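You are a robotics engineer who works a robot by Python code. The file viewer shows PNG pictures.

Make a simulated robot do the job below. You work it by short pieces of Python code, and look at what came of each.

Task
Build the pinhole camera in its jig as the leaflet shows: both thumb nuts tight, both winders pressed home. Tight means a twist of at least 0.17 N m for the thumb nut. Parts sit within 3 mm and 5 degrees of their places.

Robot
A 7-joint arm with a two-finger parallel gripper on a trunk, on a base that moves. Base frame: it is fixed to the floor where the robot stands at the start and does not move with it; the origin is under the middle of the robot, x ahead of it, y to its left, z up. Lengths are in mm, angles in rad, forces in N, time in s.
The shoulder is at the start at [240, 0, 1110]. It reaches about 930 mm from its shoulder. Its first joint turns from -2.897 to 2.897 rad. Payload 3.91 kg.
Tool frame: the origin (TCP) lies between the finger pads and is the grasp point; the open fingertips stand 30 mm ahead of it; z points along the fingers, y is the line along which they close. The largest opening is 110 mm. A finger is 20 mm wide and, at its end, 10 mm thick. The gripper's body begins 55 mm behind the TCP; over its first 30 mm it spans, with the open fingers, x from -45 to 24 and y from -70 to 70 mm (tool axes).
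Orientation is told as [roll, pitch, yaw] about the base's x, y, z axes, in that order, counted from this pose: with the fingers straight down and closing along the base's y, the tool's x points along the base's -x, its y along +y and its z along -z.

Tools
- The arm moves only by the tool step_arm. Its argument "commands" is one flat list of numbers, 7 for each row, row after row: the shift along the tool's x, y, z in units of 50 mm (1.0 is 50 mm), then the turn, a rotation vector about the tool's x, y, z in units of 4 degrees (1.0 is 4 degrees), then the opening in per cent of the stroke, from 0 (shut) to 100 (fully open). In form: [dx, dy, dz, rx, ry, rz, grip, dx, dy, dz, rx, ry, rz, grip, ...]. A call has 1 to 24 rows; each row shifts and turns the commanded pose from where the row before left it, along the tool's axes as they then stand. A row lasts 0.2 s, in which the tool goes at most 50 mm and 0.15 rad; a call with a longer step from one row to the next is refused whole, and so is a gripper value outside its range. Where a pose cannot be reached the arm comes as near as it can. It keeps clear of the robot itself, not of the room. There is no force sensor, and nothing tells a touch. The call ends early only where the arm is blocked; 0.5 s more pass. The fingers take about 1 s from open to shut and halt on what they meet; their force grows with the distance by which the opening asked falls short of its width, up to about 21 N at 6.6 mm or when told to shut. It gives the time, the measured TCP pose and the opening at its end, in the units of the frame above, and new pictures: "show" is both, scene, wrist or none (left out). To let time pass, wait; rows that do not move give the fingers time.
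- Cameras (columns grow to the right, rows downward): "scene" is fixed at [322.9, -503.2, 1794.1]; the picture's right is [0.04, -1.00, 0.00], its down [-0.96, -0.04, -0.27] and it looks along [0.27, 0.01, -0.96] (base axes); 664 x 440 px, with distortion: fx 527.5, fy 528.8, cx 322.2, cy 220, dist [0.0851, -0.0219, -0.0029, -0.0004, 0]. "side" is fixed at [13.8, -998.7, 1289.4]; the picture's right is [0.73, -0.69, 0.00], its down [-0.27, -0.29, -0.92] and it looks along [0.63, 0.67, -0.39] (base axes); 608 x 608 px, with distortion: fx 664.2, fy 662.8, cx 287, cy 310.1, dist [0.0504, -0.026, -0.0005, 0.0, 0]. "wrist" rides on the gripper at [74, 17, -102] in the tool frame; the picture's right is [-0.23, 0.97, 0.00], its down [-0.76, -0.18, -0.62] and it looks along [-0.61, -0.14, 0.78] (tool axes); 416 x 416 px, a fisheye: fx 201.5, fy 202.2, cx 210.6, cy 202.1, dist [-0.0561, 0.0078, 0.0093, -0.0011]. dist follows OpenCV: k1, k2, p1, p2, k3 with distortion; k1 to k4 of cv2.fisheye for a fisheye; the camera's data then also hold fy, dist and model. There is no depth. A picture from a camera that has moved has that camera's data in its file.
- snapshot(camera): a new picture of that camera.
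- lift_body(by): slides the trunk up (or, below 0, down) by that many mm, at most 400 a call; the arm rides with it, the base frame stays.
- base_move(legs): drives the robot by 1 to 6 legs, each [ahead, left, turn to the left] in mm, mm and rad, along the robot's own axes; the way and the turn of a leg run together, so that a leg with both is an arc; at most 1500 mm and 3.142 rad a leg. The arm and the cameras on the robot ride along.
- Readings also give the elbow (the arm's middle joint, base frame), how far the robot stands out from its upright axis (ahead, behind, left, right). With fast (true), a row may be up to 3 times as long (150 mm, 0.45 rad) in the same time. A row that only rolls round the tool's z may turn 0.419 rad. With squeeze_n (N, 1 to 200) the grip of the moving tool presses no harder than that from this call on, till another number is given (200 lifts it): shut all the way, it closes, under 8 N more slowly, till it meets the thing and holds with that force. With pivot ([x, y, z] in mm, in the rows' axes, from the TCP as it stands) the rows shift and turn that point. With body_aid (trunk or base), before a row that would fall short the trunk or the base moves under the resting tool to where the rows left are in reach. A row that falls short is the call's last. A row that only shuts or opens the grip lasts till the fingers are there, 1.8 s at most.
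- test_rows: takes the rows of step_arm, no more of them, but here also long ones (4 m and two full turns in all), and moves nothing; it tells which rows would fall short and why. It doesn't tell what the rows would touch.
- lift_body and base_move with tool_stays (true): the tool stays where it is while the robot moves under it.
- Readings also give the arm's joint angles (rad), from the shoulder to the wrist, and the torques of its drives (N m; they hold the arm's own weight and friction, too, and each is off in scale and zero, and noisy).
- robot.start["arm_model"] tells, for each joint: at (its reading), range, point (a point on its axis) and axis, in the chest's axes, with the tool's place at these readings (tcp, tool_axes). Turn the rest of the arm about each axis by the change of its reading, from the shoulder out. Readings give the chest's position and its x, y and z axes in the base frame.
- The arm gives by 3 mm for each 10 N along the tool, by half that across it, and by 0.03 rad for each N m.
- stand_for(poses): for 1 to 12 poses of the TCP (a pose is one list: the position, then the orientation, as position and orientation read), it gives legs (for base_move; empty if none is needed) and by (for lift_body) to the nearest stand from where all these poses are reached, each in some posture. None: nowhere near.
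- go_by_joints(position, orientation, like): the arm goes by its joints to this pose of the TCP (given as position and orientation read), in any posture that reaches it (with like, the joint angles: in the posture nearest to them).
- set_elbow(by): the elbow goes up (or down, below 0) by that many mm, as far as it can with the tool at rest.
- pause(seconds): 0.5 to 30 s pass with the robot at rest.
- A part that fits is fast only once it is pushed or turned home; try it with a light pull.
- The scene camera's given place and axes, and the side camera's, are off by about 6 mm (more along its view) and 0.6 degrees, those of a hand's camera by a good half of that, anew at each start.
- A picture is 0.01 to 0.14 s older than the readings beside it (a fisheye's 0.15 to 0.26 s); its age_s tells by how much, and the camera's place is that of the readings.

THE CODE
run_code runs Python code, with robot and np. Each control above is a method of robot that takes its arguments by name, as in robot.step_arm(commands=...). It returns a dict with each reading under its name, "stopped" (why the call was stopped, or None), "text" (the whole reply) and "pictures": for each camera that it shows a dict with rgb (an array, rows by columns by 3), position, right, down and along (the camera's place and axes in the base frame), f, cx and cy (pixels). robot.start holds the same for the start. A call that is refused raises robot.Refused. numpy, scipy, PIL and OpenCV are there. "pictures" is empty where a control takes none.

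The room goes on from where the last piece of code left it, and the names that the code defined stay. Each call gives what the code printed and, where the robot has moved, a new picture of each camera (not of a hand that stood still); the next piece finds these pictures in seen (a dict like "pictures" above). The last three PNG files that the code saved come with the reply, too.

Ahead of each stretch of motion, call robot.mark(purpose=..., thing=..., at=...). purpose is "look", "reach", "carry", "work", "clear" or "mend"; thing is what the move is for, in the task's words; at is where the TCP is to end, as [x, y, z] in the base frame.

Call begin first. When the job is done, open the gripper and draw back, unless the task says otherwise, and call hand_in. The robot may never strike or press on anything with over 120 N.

Request:
begin()

```text
The code runs in /workdir/runs/start0.
clock: 0.0
position: [245.0, -414.8, 1067.4]
orientation: [0.0, 0.0, 0.001]
finger_gap: 109.9
joint angles: [0.492, 1.871, 1.314, 2.011, 1.189, 1.665, 0.581]
joint torques: [1.15, 15.35, -8.89, -2.8, 0.01, 0.1, 0.02]
elbow: [525.8, -191.5, 1222.2]
trunk travel left (down, up): [-625.0, 57.0]
robot x, y, heading: [1.9, 1.3, 0.003]
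stands out: [595.0, 340.0, 340.0, 485.0]
chest position: [139.3, 0.2, 1109.7]
chest axes: [[1.0, 0.0, 0.0], [0.0, 1.0, 0.0], [0.0, 0.0, 1.0]]
at 0 s; pictures: scene, wrist, side
```

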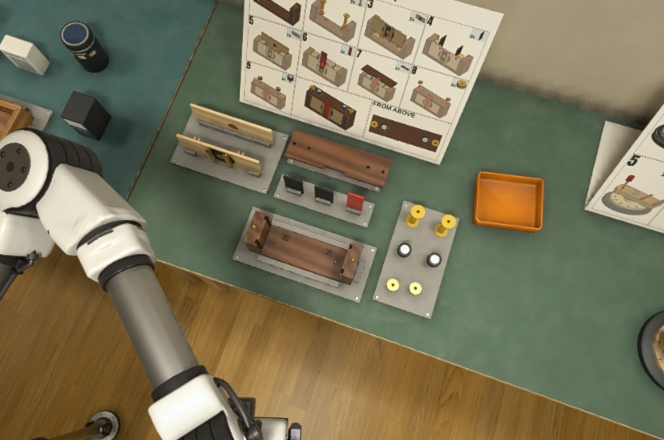

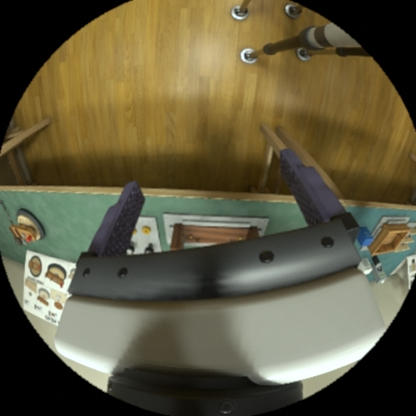

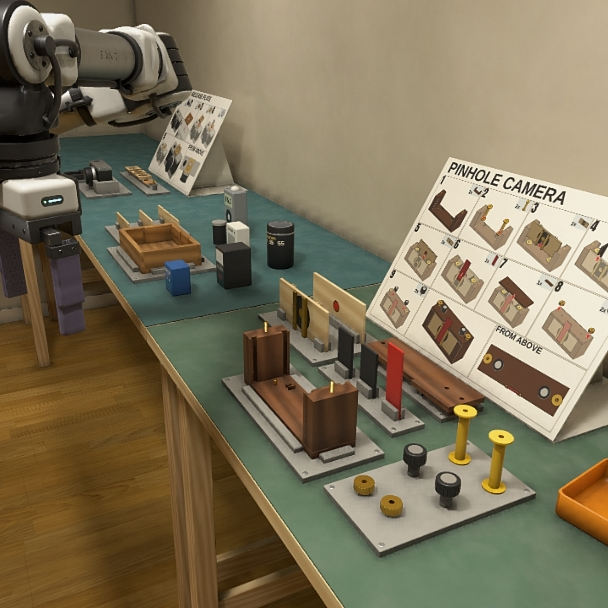

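```python
from PIL import Image
import cv2, os
print(robot.start.keys())
print(robot.start['arm_model'])
P=robot.start['pictures']
for k,v in P.items():
    print(k,{a:b for a,b in v.items() if a!='rgb'})
def crop(img,box,s,name):
    im=Image.fromarray(img).crop(box); im=im.resize((int(im.width*s),int(im.height*s)),Image.LANCZOS); im.save(name); return im
crop(P['scene']['rgb'],(230,0,510,170),5,'a.png')
crop(P['side']['rgb'],(360,150,608,450),4.5,'b.png')
crop(P['scene']['rgb'],(160,90,480,330),4.5,'c.png')
```

```text
dict_keys(['stopped', 'text', 'clock', 'position', 'orientation', 'finger_gap', 'joint angles', 'joint torques', 'elbow', 'trunk travel left (down, up)', 'robot x, y, heading', 'stands out', 'chest position', 'chest axes', 'pictures', 'arm_model'])
{'at': [0.49183, 1.87117, 1.31423, 2.01044, 1.18892, 1.66417, 0.58189], 'range': [[-2.86234, 2.86234], [-1.15192, 2.16421], [-2.56563, 2.56563], [0.03491, 2.56563], [-2.86234, 2.86234], [-2.00713, 2.00713], [-3.00197, 3.00197]], 'point': [[100.0, 0.0, 100.0], [100.0, 0.0, 0.0], [190.9, -48.7, 32.0], [384.7, -191.2, 115.1], [307.9, -281.0, 138.9], [104.3, -415.0, 161.8], [104.3, -415.0, 91.8]], 'axis': [[0.0, 0.0, -1.0], [-0.4722, -0.8815, 0.0], [0.842, -0.4511, 0.2959], [0.1324, -0.3589, -0.9239], [-0.8316, -0.5475, 0.0935], [0.5499, -0.8352, 0.0], [-0.0001, -0.0001, -1.0]], 'slides': [False, False, False, False, False, False, False], 'tcp': [104.3, -415.0, -43.2], 'tool_axes': [[-1.0, -0.0003, 0.0001], [-0.0003, 1.0, -0.0001], [-0.0001, -0.0001, -1.0]]}
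scene {'position': array([ 322.9, -503.2, 1794.1]), 'right': array([ 0.0422, -0.9991,  0.    ]), 'down': array([-0.9621, -0.0407, -0.2695]), 'along': array([ 0.2693,  0.0114, -0.963 ]), 'f': 527.5, 'cx': 322.2, 'cy': 220.0, 'fy': 528.8, 'dist': array([ 0.0851, -0.0219, -0.0029, -0.0004,  0.    ]), 'model': 'radial', 'age_s': 0.09}
wrist {'position': array([ 171.1, -398.1, 1170.1]), 'right': array([ 0.2269,  0.9739, -0.0011]), 'down': array([ 0.7621, -0.1768,  0.6228]), 'along': array([ 0.6063, -0.1422, -0.7823]), 'f': 201.5, 'cx': 210.6, 'cy': 202.1, 'fy': 202.2, 'dist': array([-0.0561,  0.0078,  0.0093, -0.0011]), 'model': 'fisheye', 'age_s': 0.237}
side {'position': array([  13.8, -998.7, 1289.4]), 'right': array([ 0.727 , -0.6866,  0.    ]), 'down': array([-0.2703, -0.2862, -0.9193]), 'along': array([ 0.6312,  0.6683, -0.3936]), 'f': 664.2, 'cx': 287.0, 'cy': 310.1, 'fy': 662.8, 'dist': array([ 0.0504, -0.026 , -0.0005,  0.    ,  0.    ]), 'model': 'radial', 'age_s': 0.091}
at 0 s; pictures: a.png, b.png, c.png
```

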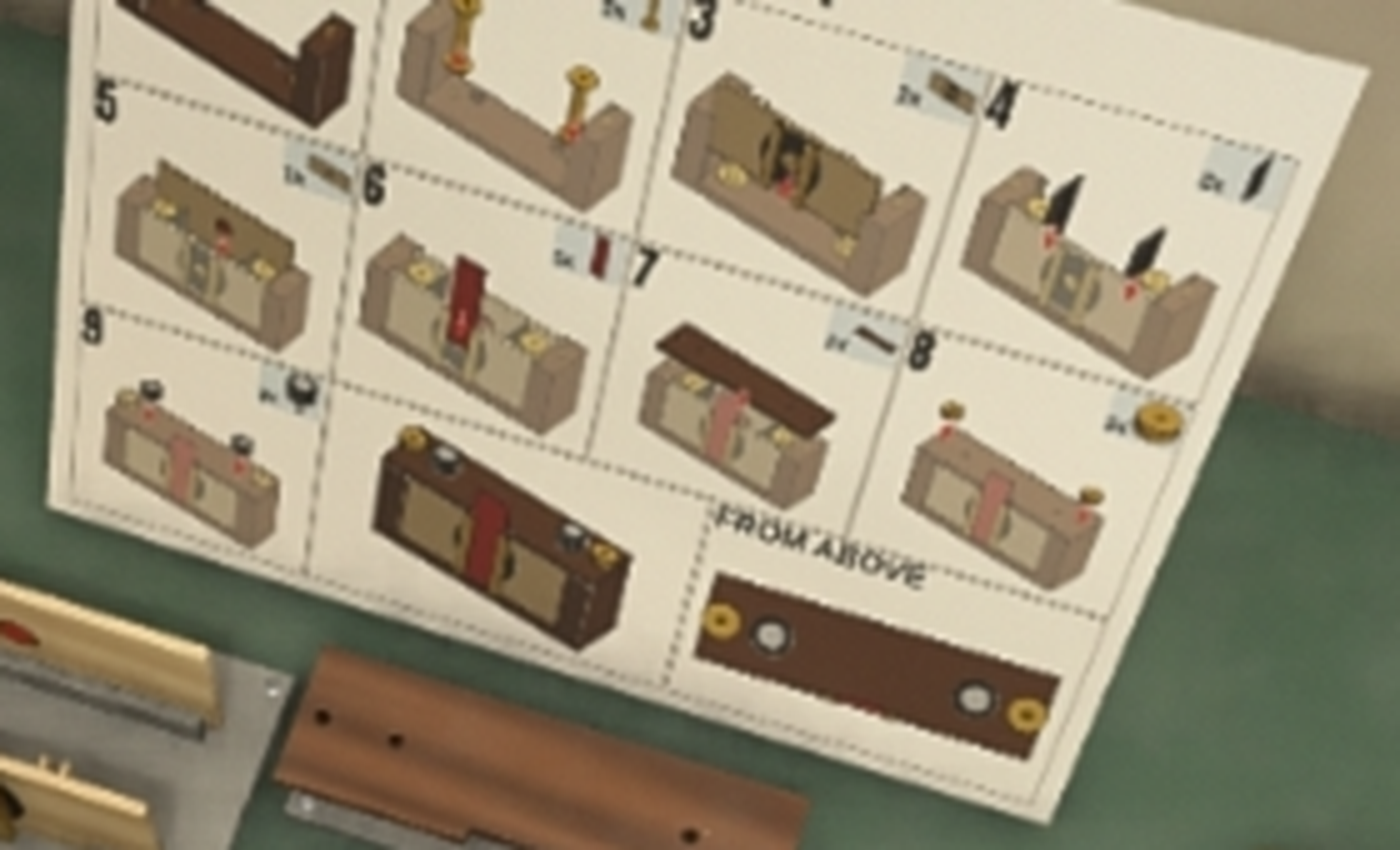

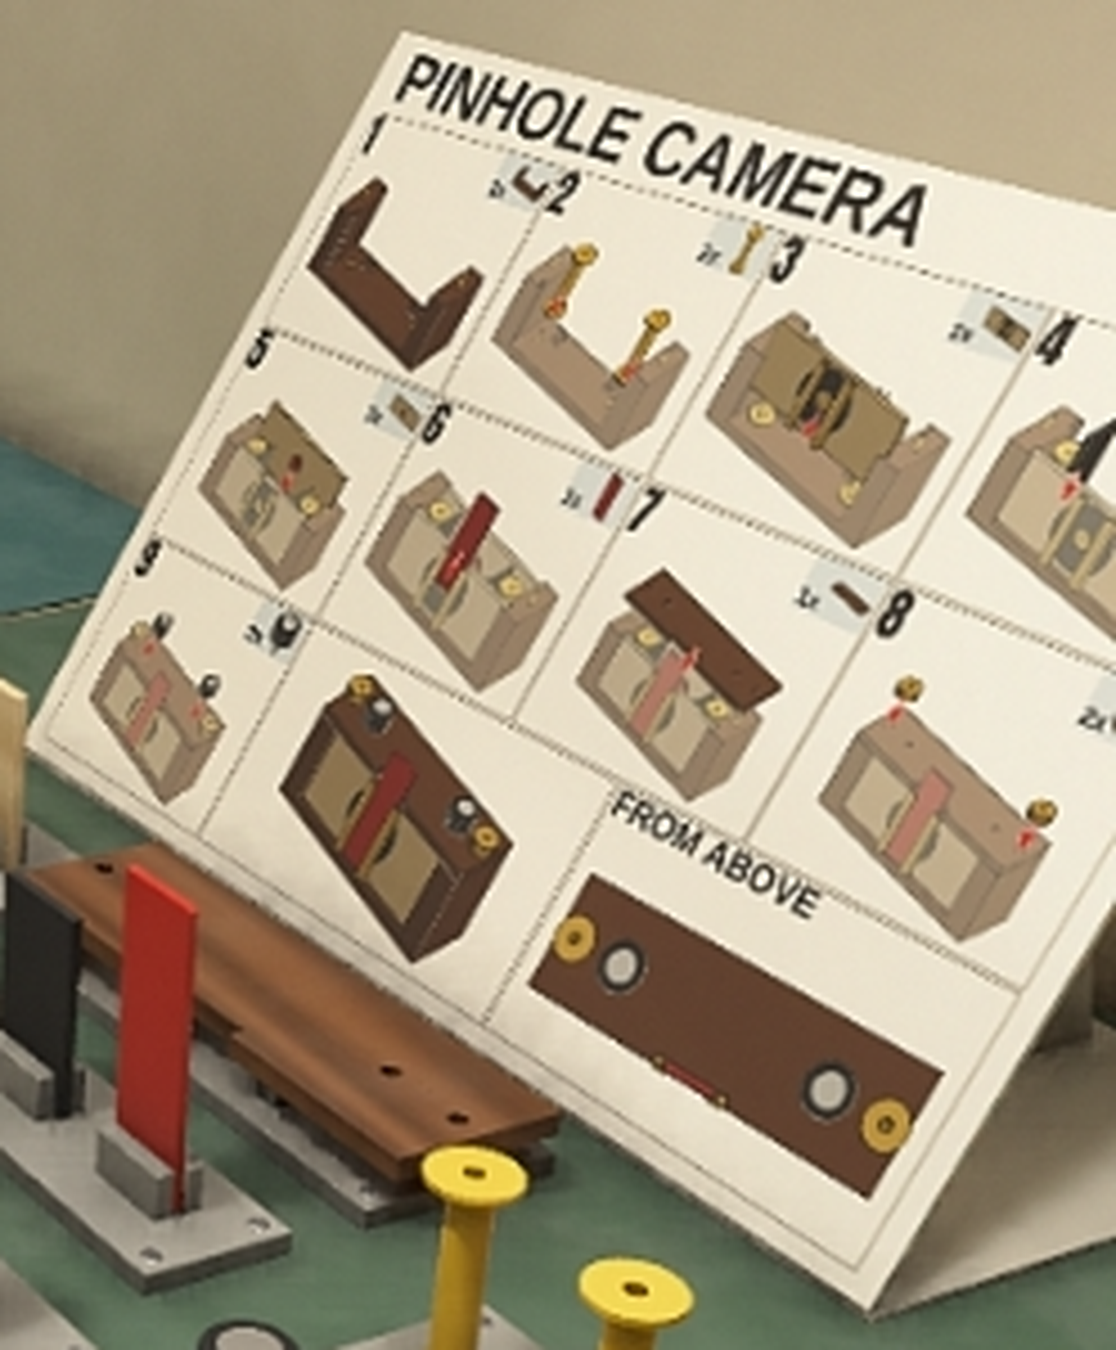

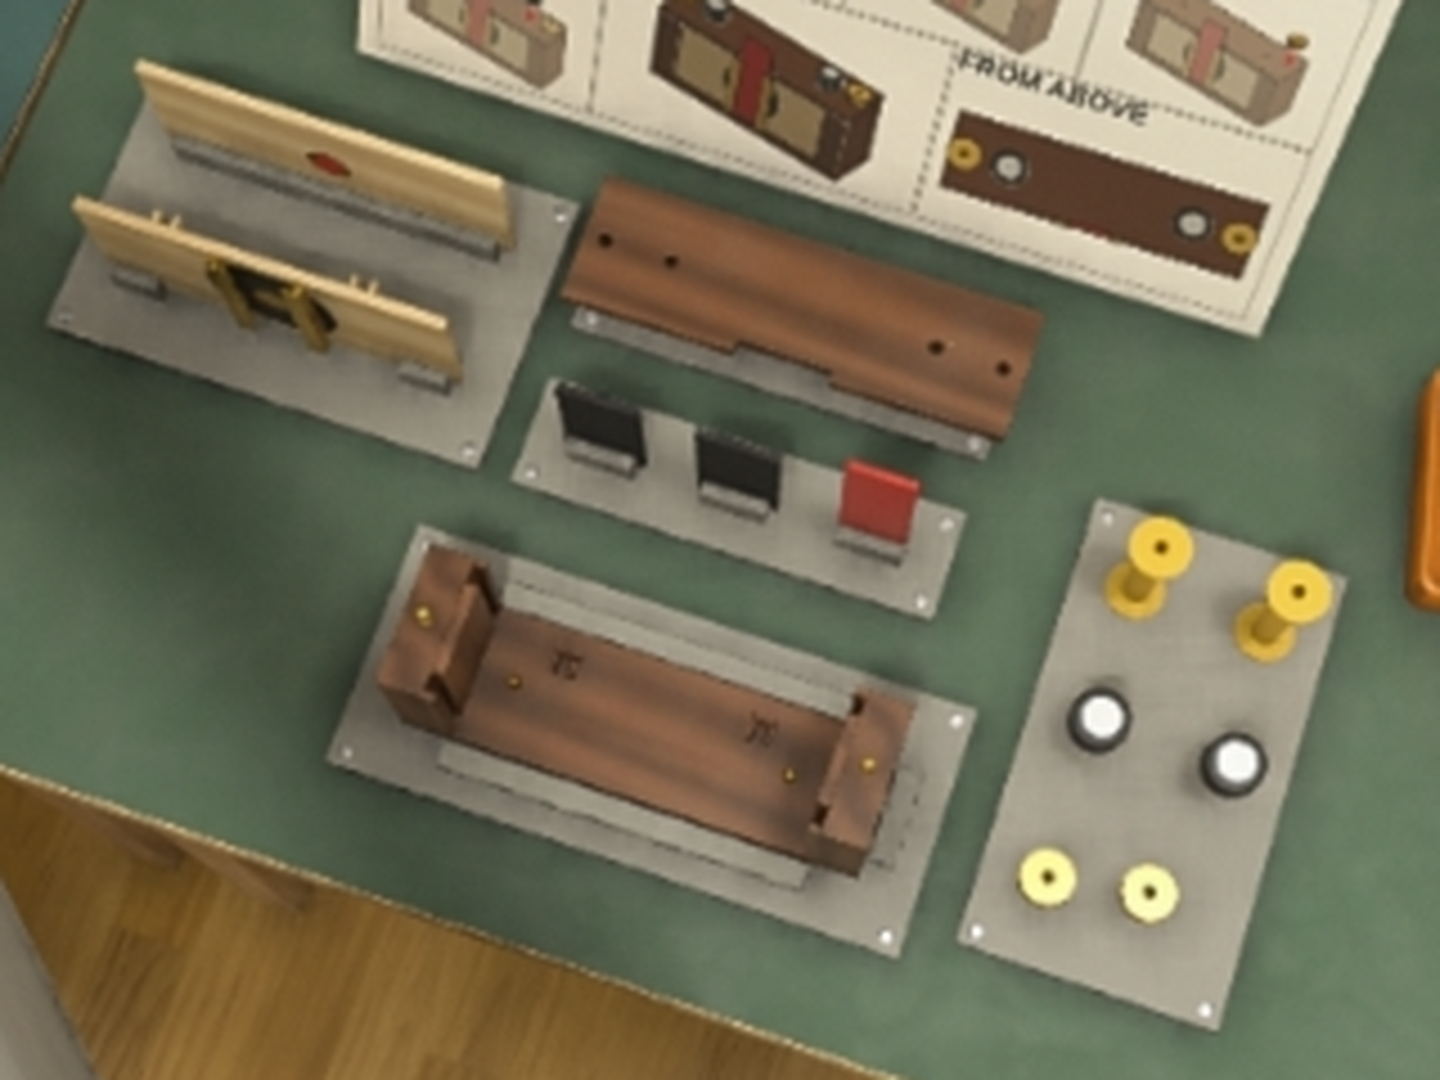

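```python
def avg(cam,n=12):
    L=[]
    for i in range(n):
        r=robot.snapshot(camera=cam); p=r['pictures'][cam]; L.append(p['rgb'].astype(np.float32))
    p=dict(p); p['rgb']=np.clip(np.mean(L,0)+.5,0,255).astype(np.uint8); p['std']=np.std(L,0).mean()
    return p,r
S0,r=avg('scene'); D0,r=avg('side'); W0,r=avg('wrist',4)
print(S0['std'],D0['std'],r['clock'] if 'clock' in r else r['text'])
crop(D0['rgb'],(210,260,440,490),6,'a.png')
crop(D0['rgb'],(320,330,550,560),6,'b.png')
crop(S0['rgb'],(225,190,385,310),9,'c.png')
```

```text
0.7163521 0.71602005 taken
at 0 s; pictures: a.png, b.png, c.png
```

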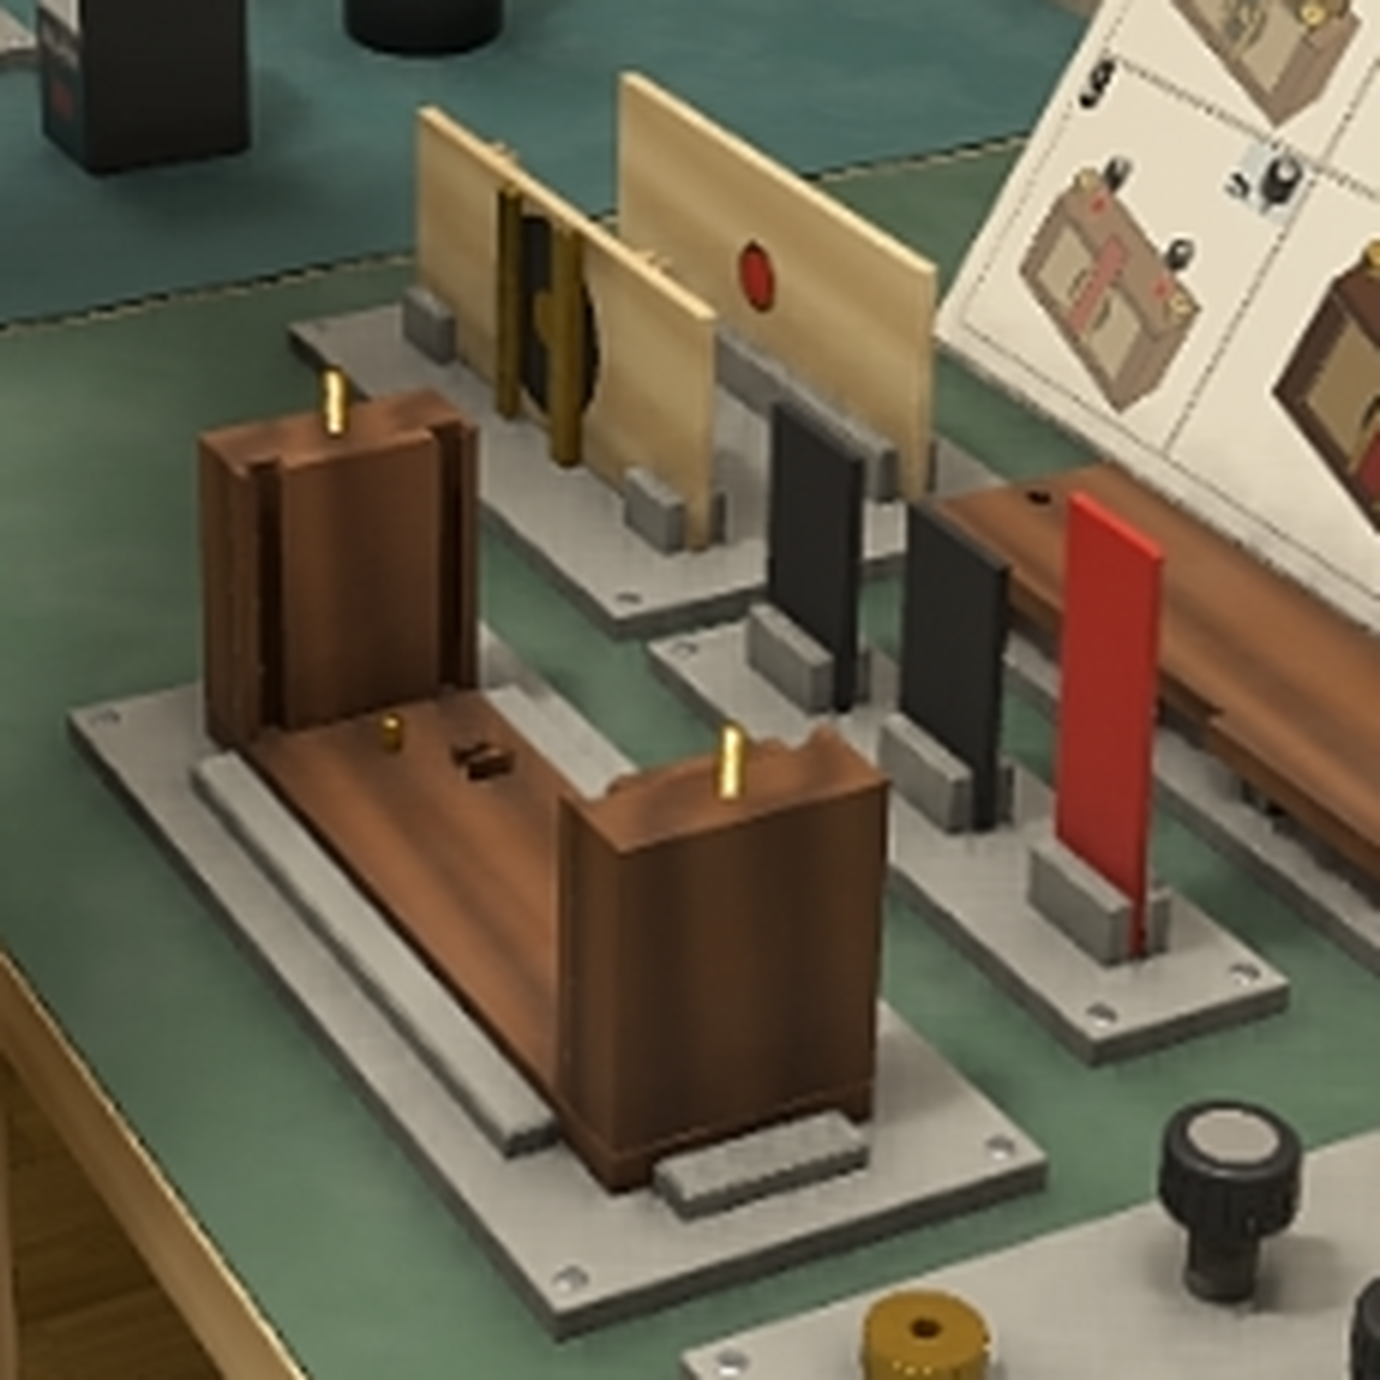

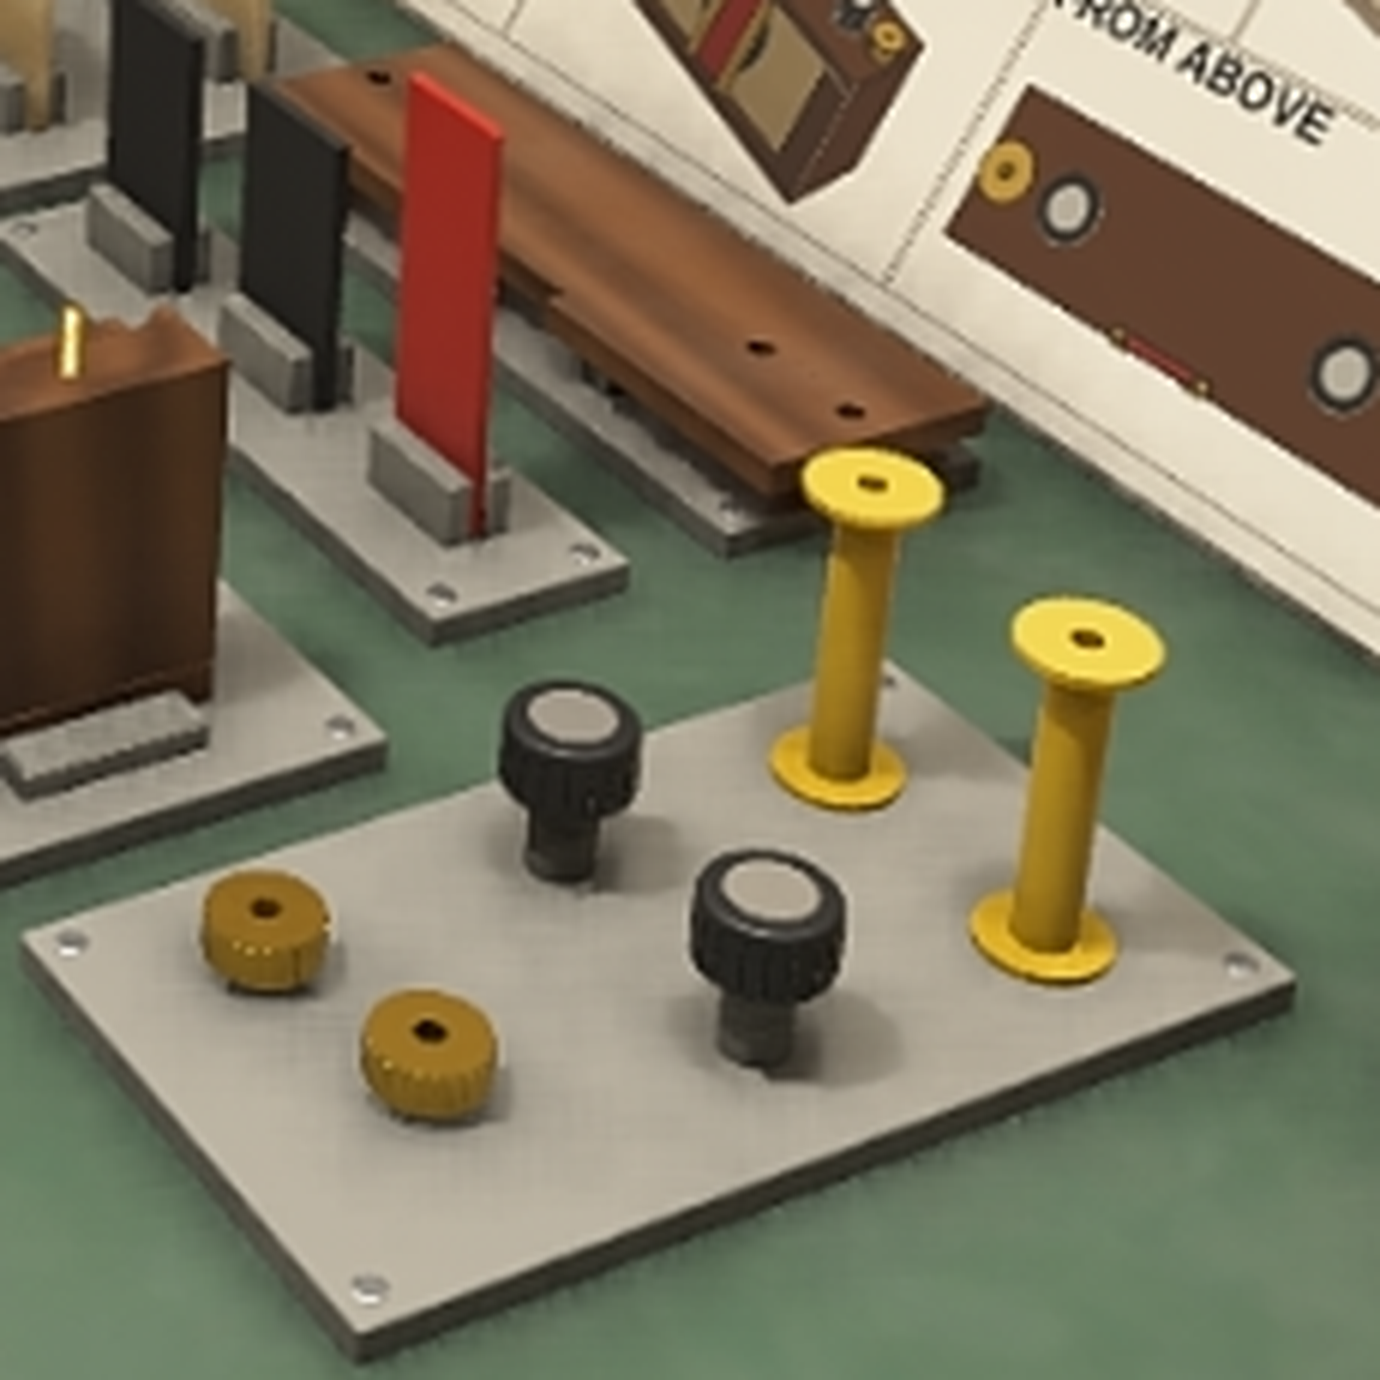

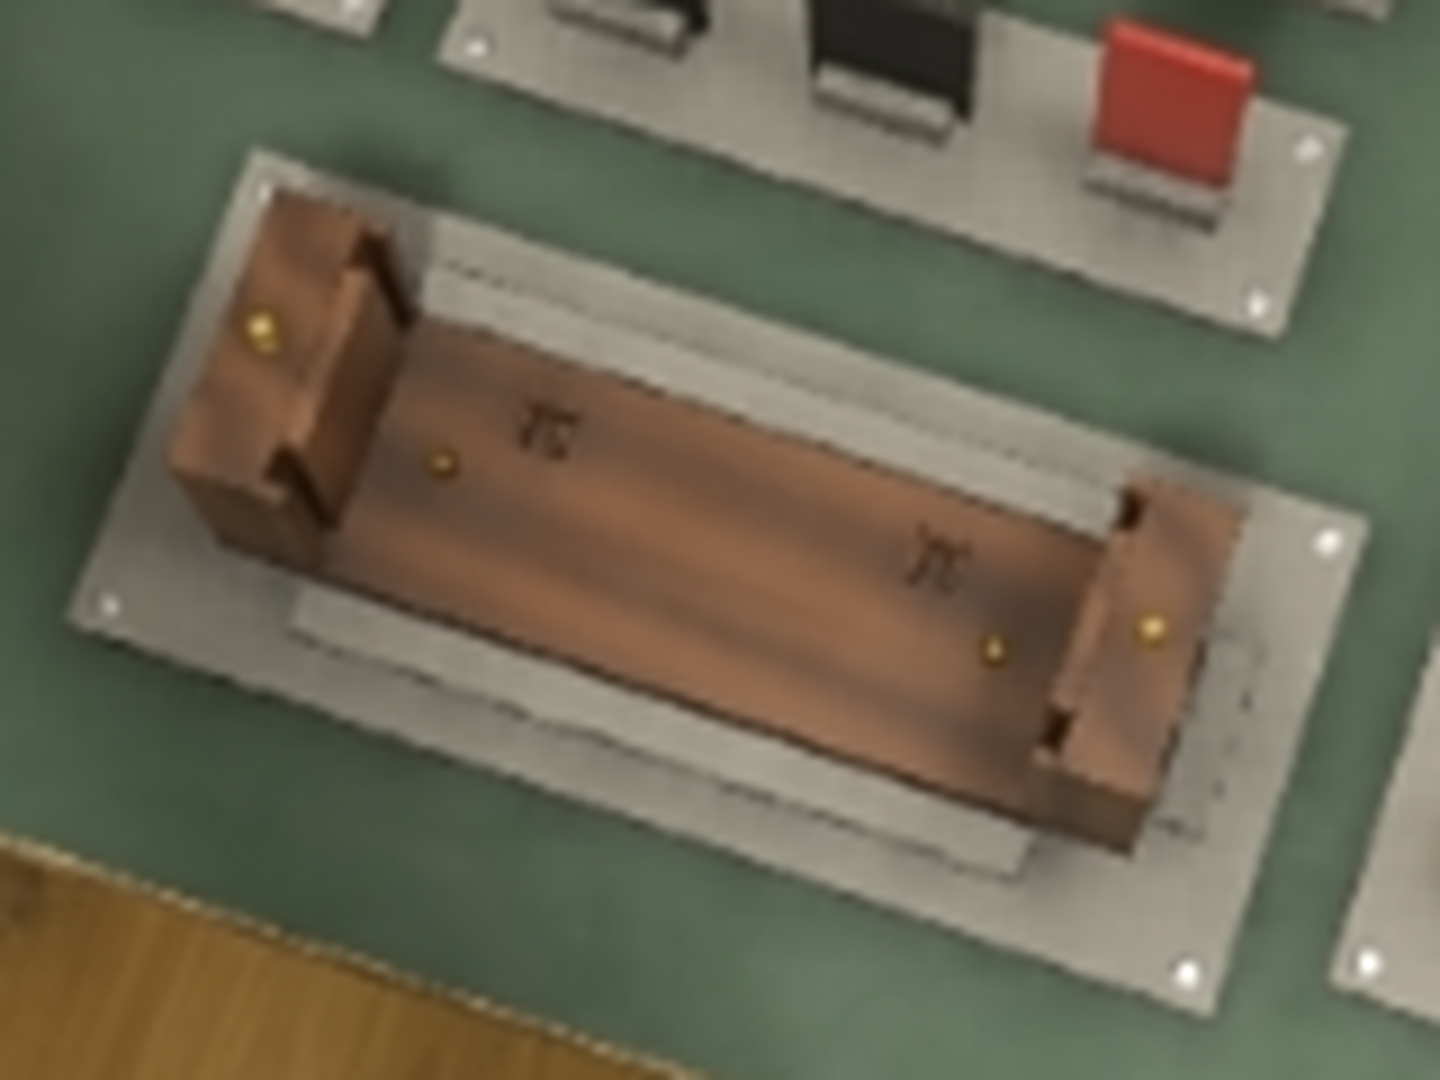

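```python
from scipy.spatial.transform import Rotation as Rot
from scipy.optimize import least_squares
from PIL import ImageDraw
np.set_printoptions(precision=2,suppress=True,linewidth=160)
def camR(c):
    R=np.array([c['right'],c['down'],c['along']],float)
    u,s,vt=np.linalg.svd(R); return u@vt
def proj(c,X):
    X=np.atleast_2d(np.array(X,float)); Y=(X-c['position'])@camR(c).T
    d=c['dist']
    if c['model']=='fisheye':
        r=np.hypot(Y[:,0],Y[:,1])+1e-12; th=np.arctan2(r,Y[:,2])
        td=th*(1+d[0]*th**2+d[1]*th**4+d[2]*th**6+d[3]*th**8)
        x=Y[:,0]/r*td; y=Y[:,1]/r*td
    else:
        a=Y[:,0]/Y[:,2]; b=Y[:,1]/Y[:,2]; r2=a*a+b*b
        k=1+d[0]*r2+d[1]*r2**2+d[4]*r2**3
        x=a*k+2*d[2]*a*b+d[3]*(r2+2*a*a); y=b*k+d[2]*(r2+2*b*b)+2*d[3]*a*b
    return np.c_[c['f']*x+c['cx'],c['fy']*y+c['cy']]
def ray(c,uv):
    uv=np.array(uv,float); x=(uv[0]-c['cx'])/c['f']; y=(uv[1]-c['cy'])/c['fy']; d=c['dist']
    if c['model']=='fisheye':
        td=np.hypot(x,y)+1e-12; th=td
        for i in range(30): th=td/(1+d[0]*th**2+d[1]*th**4+d[2]*th**6+d[3]*th**8)
        v=np.array([x/td*np.sin(th),y/td*np.sin(th),np.cos(th)])
    else:
        a,b=x,y
        for i in range(30):
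            r2=a*a+b*b;k=1+d[0]*r2+d[1]*r2**2+d[4]*r2**3
            a,b=(x-2*d[2]*a*b-d[3]*(r2+2*a*a))/k,(y-d[2]*(r2+2*b*b)-2*d[3]*a*b)/k
        v=np.array([a,b,1]); v/=np.linalg.norm(v)
    return camR(c).T@v
def onz(c,uv,z):
    v=ray(c,uv); return c['position']+v*(z-c['position'][2])/v[2]
def tri(obs):
    A=np.zeros((3,3));b=np.zeros(3)
    for c,uv in obs:
        v=ray(c,uv);M=np.eye(3)-np.outer(v,v);A+=M;b+=M@c['position']
    X=np.linalg.solve(A,b)
    return X,[ (proj(c,X)[0]-uv) for c,uv in obs]
def gcrop(img,box,s,name,step=10,pts=None,gamma=1.0,lines=None):
    if gamma!=1: img=(255*(img/255.)**gamma).astype(np.uint8)
    im=Image.fromarray(img).crop(box); im=im.resize((int(im.width*s),int(im.height*s)),Image.BICUBIC)
    d=ImageDraw.Draw(im)
    T=lambda p:((p[0]-box[0]+.5)*s,(p[1]-box[1]+.5)*s)
    for u in range((box[0]//step+1)*step,box[2],step):
        x=T((u,0))[0]; d.line([x,0,x,8],fill='cyan'); d.text((x+2,8),str(u),fill='cyan')
    for v in range((box[1]//step+1)*step,box[3],step):
        y=T((0,v))[1]; d.line([0,y,8,y],fill='cyan'); d.text((10,y-5),str(v),fill='cyan')
    if pts is not None:
        for p in pts:
            x,y=T(p); d.line([x-4,y,x+4,y],fill='magenta'); d.line([x,y-4,x,y+4],fill='magenta')
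    if lines is not None:
        for L in lines: d.line([T(p) for p in L],fill='cyan')
    im.save(name); return im
def un(o,s): return lambda x,y:np.array([o[0]+x/s-.5,o[1]+y/s-.5])
gcrop(S0['rgb'],(165,95,305,200),10,'a.png')
gcrop(S0['rgb'],(270,125,400,235),10,'b.png')
gcrop(S0['rgb'],(365,195,470,325),10,'c.png')
```

```text
at 0 s; pictures: a.png, b.png, c.png
```

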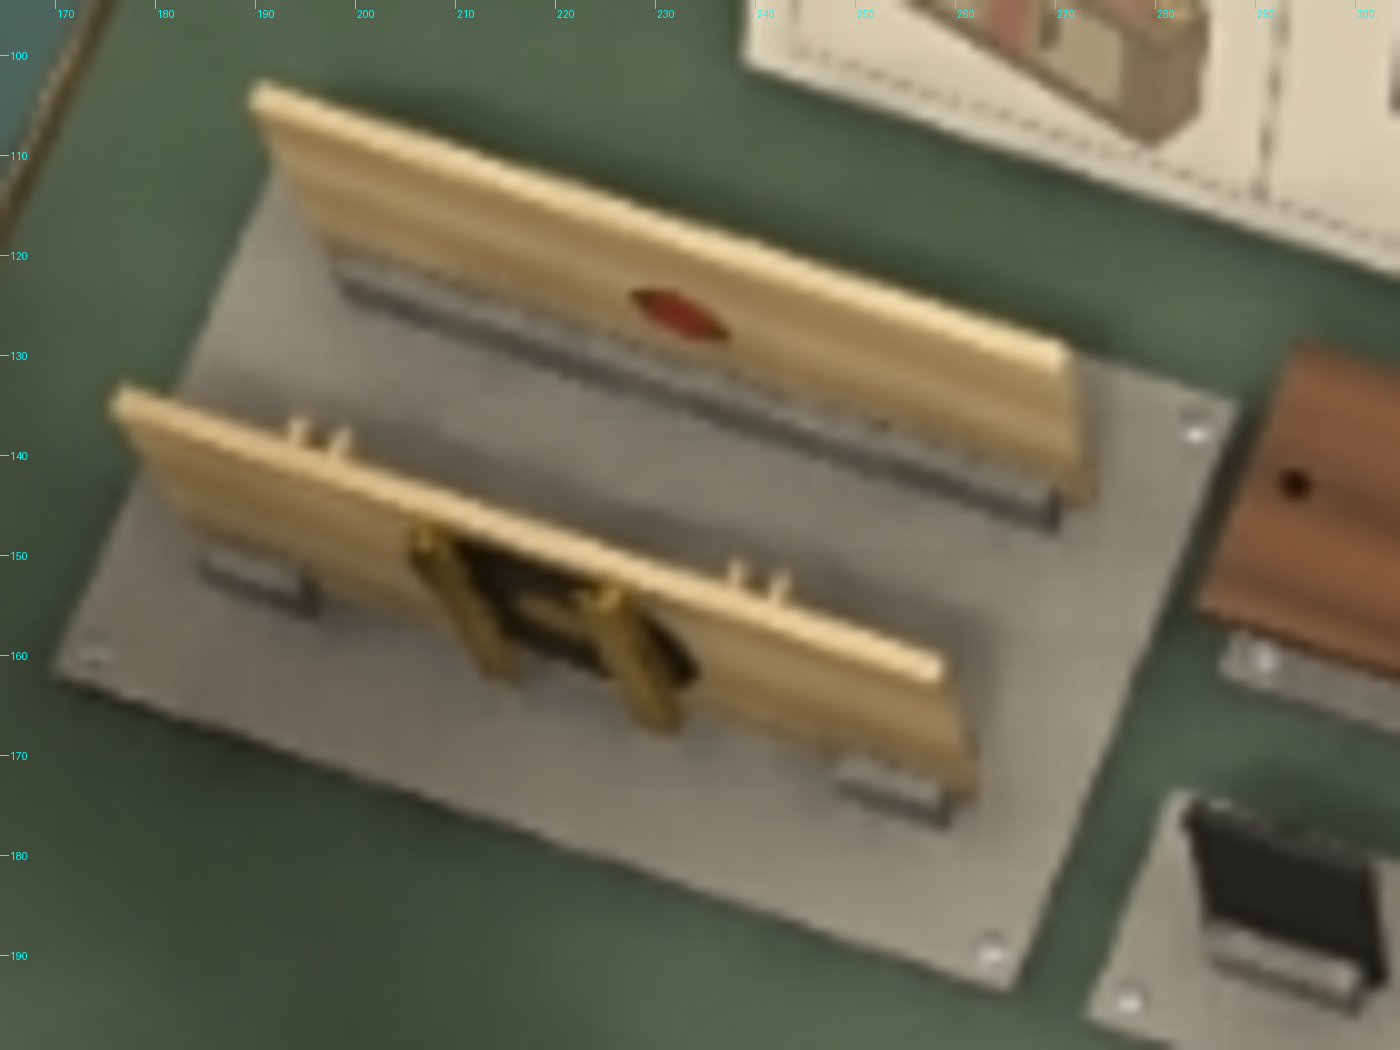

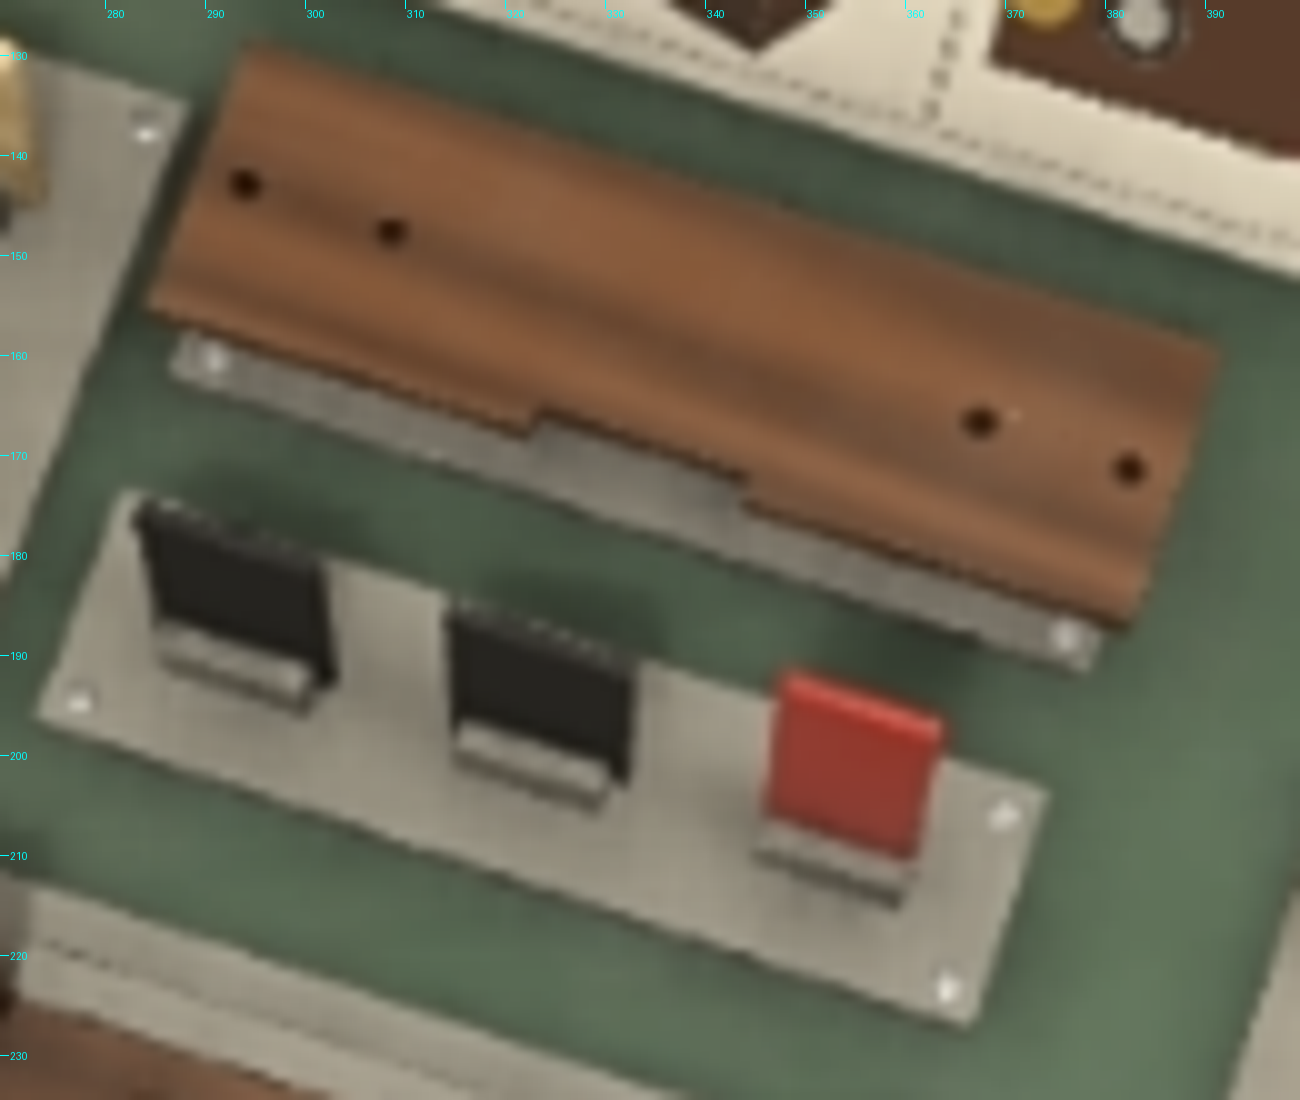

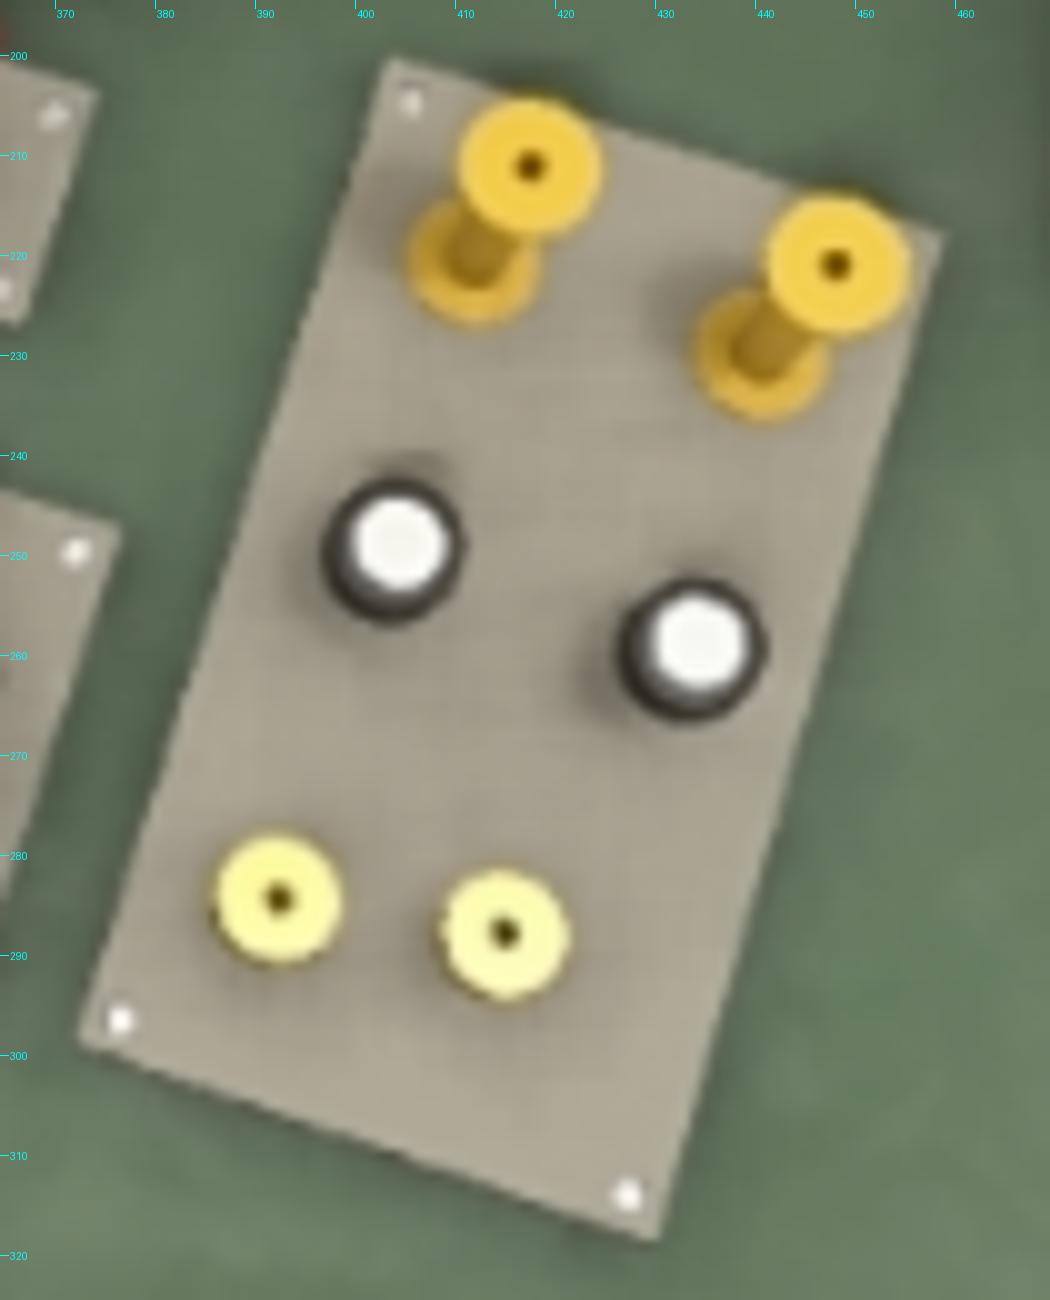

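```python
sa=un((165,95),10); sb=un((270,125),10); sc=un((365,195),10); sj=un((225,190),9)
da=un((210,260),6); db=un((320,330),6)
OBS={} # name -> list of (camid,uv)
def ob(n,cid,uv): OBS.setdefault(n,{})[cid]=np.array(uv,float)
for n,s,d in [
 ('jigBL',sj(109,603),da(105,717)),('jigBR',sj(1187,972),da(569,1278)),('jigTR',sj(1327,541),da(1000,1146)),
 ('blBL',sb(79,701),da(683,649)),('blBR',sb(948,988),da(1100,1015)),('blTR',sb(1004,814),da(1245,973)),
 ('pnBR',sa(992,950),da(628,597)),('pnBL',sa(95,657),da(318,326)),
 ('smBL',sc(120,1019),db(71,941)),('smBR',sc(627,1194),db(369,1287)),
 ('sp1',sc(530,165),db(872,483)),('sp2',sc(836,264),db(1087,638)),
 ('w1',sc(400,543),db(572,716)),('w2',sc(699,641),db(769,889)),
 ('n1',sc(279,898),db(265,908)),('n2',sc(505,932),db(429,1029)),
 ('lid1',sb(245,184),db(378,77)),('lid3',sb(980,422),db(761,347)),('lid4',sb(1129,468),db(850,411)),
 ('studL',sj(260,326),da(333,372)),('studR',sj(1152,627),da(733,728)),('pinL',sj(442,461),da(392,720)),
 ('frL',sa(117,400),da(428,111)),('frR',sa(940,668),da(708,317)),('bkL',sa(255,95),da(629,75)),('bkR',sa(1066,356),da(928,267)),
 ('shL',sb(783,680),da(1076,494)),('shR',sb(942,728),da(1159,555)),
 ('b1L',sb(140,510),da(780,403)),('b1R',sb(322,563),da(858,460)),('b2L',sb(448,612),da(917,506)),('b2R',sb(636,670),da(1002,567)),
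 ('postR_fo',sj(1152,797),da(622,853)),('postR_bo',sj(1246,509),da(888,779)),('postL_fo',sj(170,463),da(199,438)),('postL_bo',sj(275,192),da(432,389)),
 ]:
    ob(n,'S',s); ob(n,'D',d)
CAM={'S':S0,'D':D0}
X0={}
for n,o in OBS.items():
    X,e=tri([(CAM[k],v) for k,v in o.items()]); X0[n]=X; print(n,X,e)
```

```text
jigBL [ 518.01 -337.17  828.45] [array([ 0.92, -1.12]), array([-1.87,  0.23])]
jigBR [ 451.07 -561.62  824.82] [array([ 0.63, -0.74]), array([-1.56,  0.25])]
jigTR [ 542.38 -589.34  824.44] [array([ 0.98, -0.99]), array([-2.18,  0.39])]
blBL [ 642.97 -405.45  826.98] [array([ 1.18, -1.26]), array([-2.23,  0.38])]
blBR [ 592.93 -574.08  824.82] [array([ 1.06, -1.04]), array([-2.23,  0.42])]
blTR [ 628.35 -584.41  824.26] [array([ 1.2 , -1.13]), array([-2.46,  0.48])]
pnBR [ 651.62 -378.38  828.06] [array([ 1.1 , -1.18]), array([-2.04,  0.35])]
pnBL [ 703.1  -201.62  830.99] [array([ 1.35, -1.48]), array([-2.21,  0.31])]
smBL [ 455.09 -598.74  824.61] [array([ 0.84, -0.94]), array([-2.09,  0.34])]
smBR [ 427.61 -690.79  823.33] [array([ 0.8 , -0.82]), array([-2.11,  0.35])]
sp1 [ 601.84 -664.06  888.77] [array([ 1.24, -1.05]), array([-2.56,  0.55])]
sp2 [ 585.73 -718.    888.27] [array([ 1.25, -0.99]), array([-2.66,  0.56])]
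w1 [ 538.86 -645.31  857.11] [array([ 0.98, -0.92]), array([-2.18,  0.41])]
w2 [ 523.03 -698.88  856.52] [array([ 0.92, -0.81]), array([-2.11,  0.4 ])]
n1 [ 476.57 -626.17  836.03] [array([ 0.81, -0.85]), array([-1.96,  0.34])]
n2 [ 472.08 -667.02  836.01] [array([ 0.79, -0.78]), array([-1.93,  0.34])]
lid1 [ 743.87 -432.95  844.26] [array([ 1.25, -1.23]), array([-2.2 ,  0.46])]
lid3 [ 701.09 -576.87  842.57] [array([ 1.24, -1.11]), array([-2.37,  0.52])]
lid4 [ 692.86 -605.49  841.94] [array([ 1.15, -1.01]), array([-2.23,  0.49])]
studL [ 554.95 -377.44  919.51] [array([ 1.27, -1.46]), array([-2.4 ,  0.34])]
studR [ 504.2  -549.02  916.84] [array([ 1.27, -1.35]), array([-2.72,  0.47])]
pinL [ 547.33 -405.57  844.02] [array([ 0.99, -1.14]), array([-2.01,  0.29])]
frL [ 728.31 -220.78  895.75] [array([ 1.6 , -1.71]), array([-2.5 ,  0.38])]
frR [ 683.03 -373.89  893.84] [array([ 1.22, -1.28]), array([-2.13,  0.39])]
bkL [ 790.34 -239.64  896.02] [array([ 1.53, -1.6 ]), array([-2.34,  0.43])]
bkR [ 744.67 -392.98  895.44] [array([ 1.21, -1.22]), array([-2.03,  0.43])]
shL [ 620.37 -537.71  923.31] [array([ 1.44, -1.38]), array([-2.73,  0.58])]
shR [ 613.01 -565.43  921.81] [array([ 1.33, -1.25]), array([-2.56,  0.55])]
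b1L [ 657.77 -421.15  893.81] [array([ 1.29, -1.34]), array([-2.32,  0.44])]
b1R [ 648.88 -454.3   893.23] [array([ 1.11, -1.14]), array([-2.05,  0.4 ])]
b2L [ 641.33 -477.9   892.2 ] [array([ 1.36, -1.37]), array([-2.54,  0.5 ])]
b2R [ 630.97 -511.87  893.07] [array([ 1.13, -1.12]), array([-2.16,  0.44])]
postR_fo [ 474.11 -550.18  902.47] [array([ 1.01, -1.13]), array([-2.28,  0.38])]
postR_bo [ 530.27 -566.73  902.98] [array([ 0.99, -1.02]), array([-2.1 ,  0.39])]
postL_fo [ 530.48 -359.81  904.98] [array([ 1.02, -1.21]), array([-1.98,  0.25])]
postL_bo [ 586.02 -376.42  905.17] [array([ 1.38, -1.54]), array([-2.56,  0.39])]
at 0 s; pictures: none, as the robot has not moved
```

```python
import time
AM=robot.start['arm_model']
def fk(q,chest=np.zeros(3),hd=0):
    R=np.eye(3);t=np.zeros(3);pts=[]
    for i in range(7):
        a=np.array(AM['axis'][i]);a=a/np.linalg.norm(a);p=np.array(AM['point'][i])
        pts.append(R@p+t)
        Ri=Rot.from_rotvec(a*(q[i]-AM['at'][i])).as_matrix()
        t=R@(p-Ri@p)+t;R=R@Ri
    H=Rot.from_euler('z',hd).as_matrix()
    return H@(R@np.array(AM['tcp'])+t)+chest,H@R@np.array(AM['tool_axes']).T,[H@p+chest for p in pts]
R0=np.diag([-1.,1,-1])
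def Rof(o): return Rot.from_euler('xyz',o).as_matrix()@R0
def oof(R): return Rot.from_matrix(R@R0.T).as_euler('xyz')
TH=np.radians(-16.5)
for uv in [(157,260),(380,338),(600,425)]:
    p=onz(S0,uv,820); print(p,p[0]*np.cos(TH)+p[1]*np.sin(TH))
poses=[]
for p,y in [((602,-664,910),TH+np.pi/2),((586,-718,910),TH+np.pi/2),((705,-297,905),TH+np.pi/2),((767,-316,905),TH+np.pi/2),((718,-519,860),TH+np.pi/2),((530,-463,1000),TH+np.pi/2),((472,-667,856),TH),((555,-377,940),TH),((767,-316,1020),TH+np.pi/2)]:
    poses.append(list(p)+[0,0,y])
print(robot.stand_for(poses=poses)['text'])
gcrop(W0['rgb'],(0,0,416,416),3,'a.png',step=20)
gcrop(D0['rgb'],(0,150,150,350),6,'b.png',gamma=.7)
```

```text
[ 504.89 -187.57  820.  ] 537.3665193558309
[ 379.88 -604.85  820.  ] 536.0190698305273
[ 256.21 -975.04  820.  ] 522.5884671421232
legs: [[75.0, -225.0, 0.0]]
by: 0.0
at 0 s; pictures: scene, wrist, side, a.png, b.png
```

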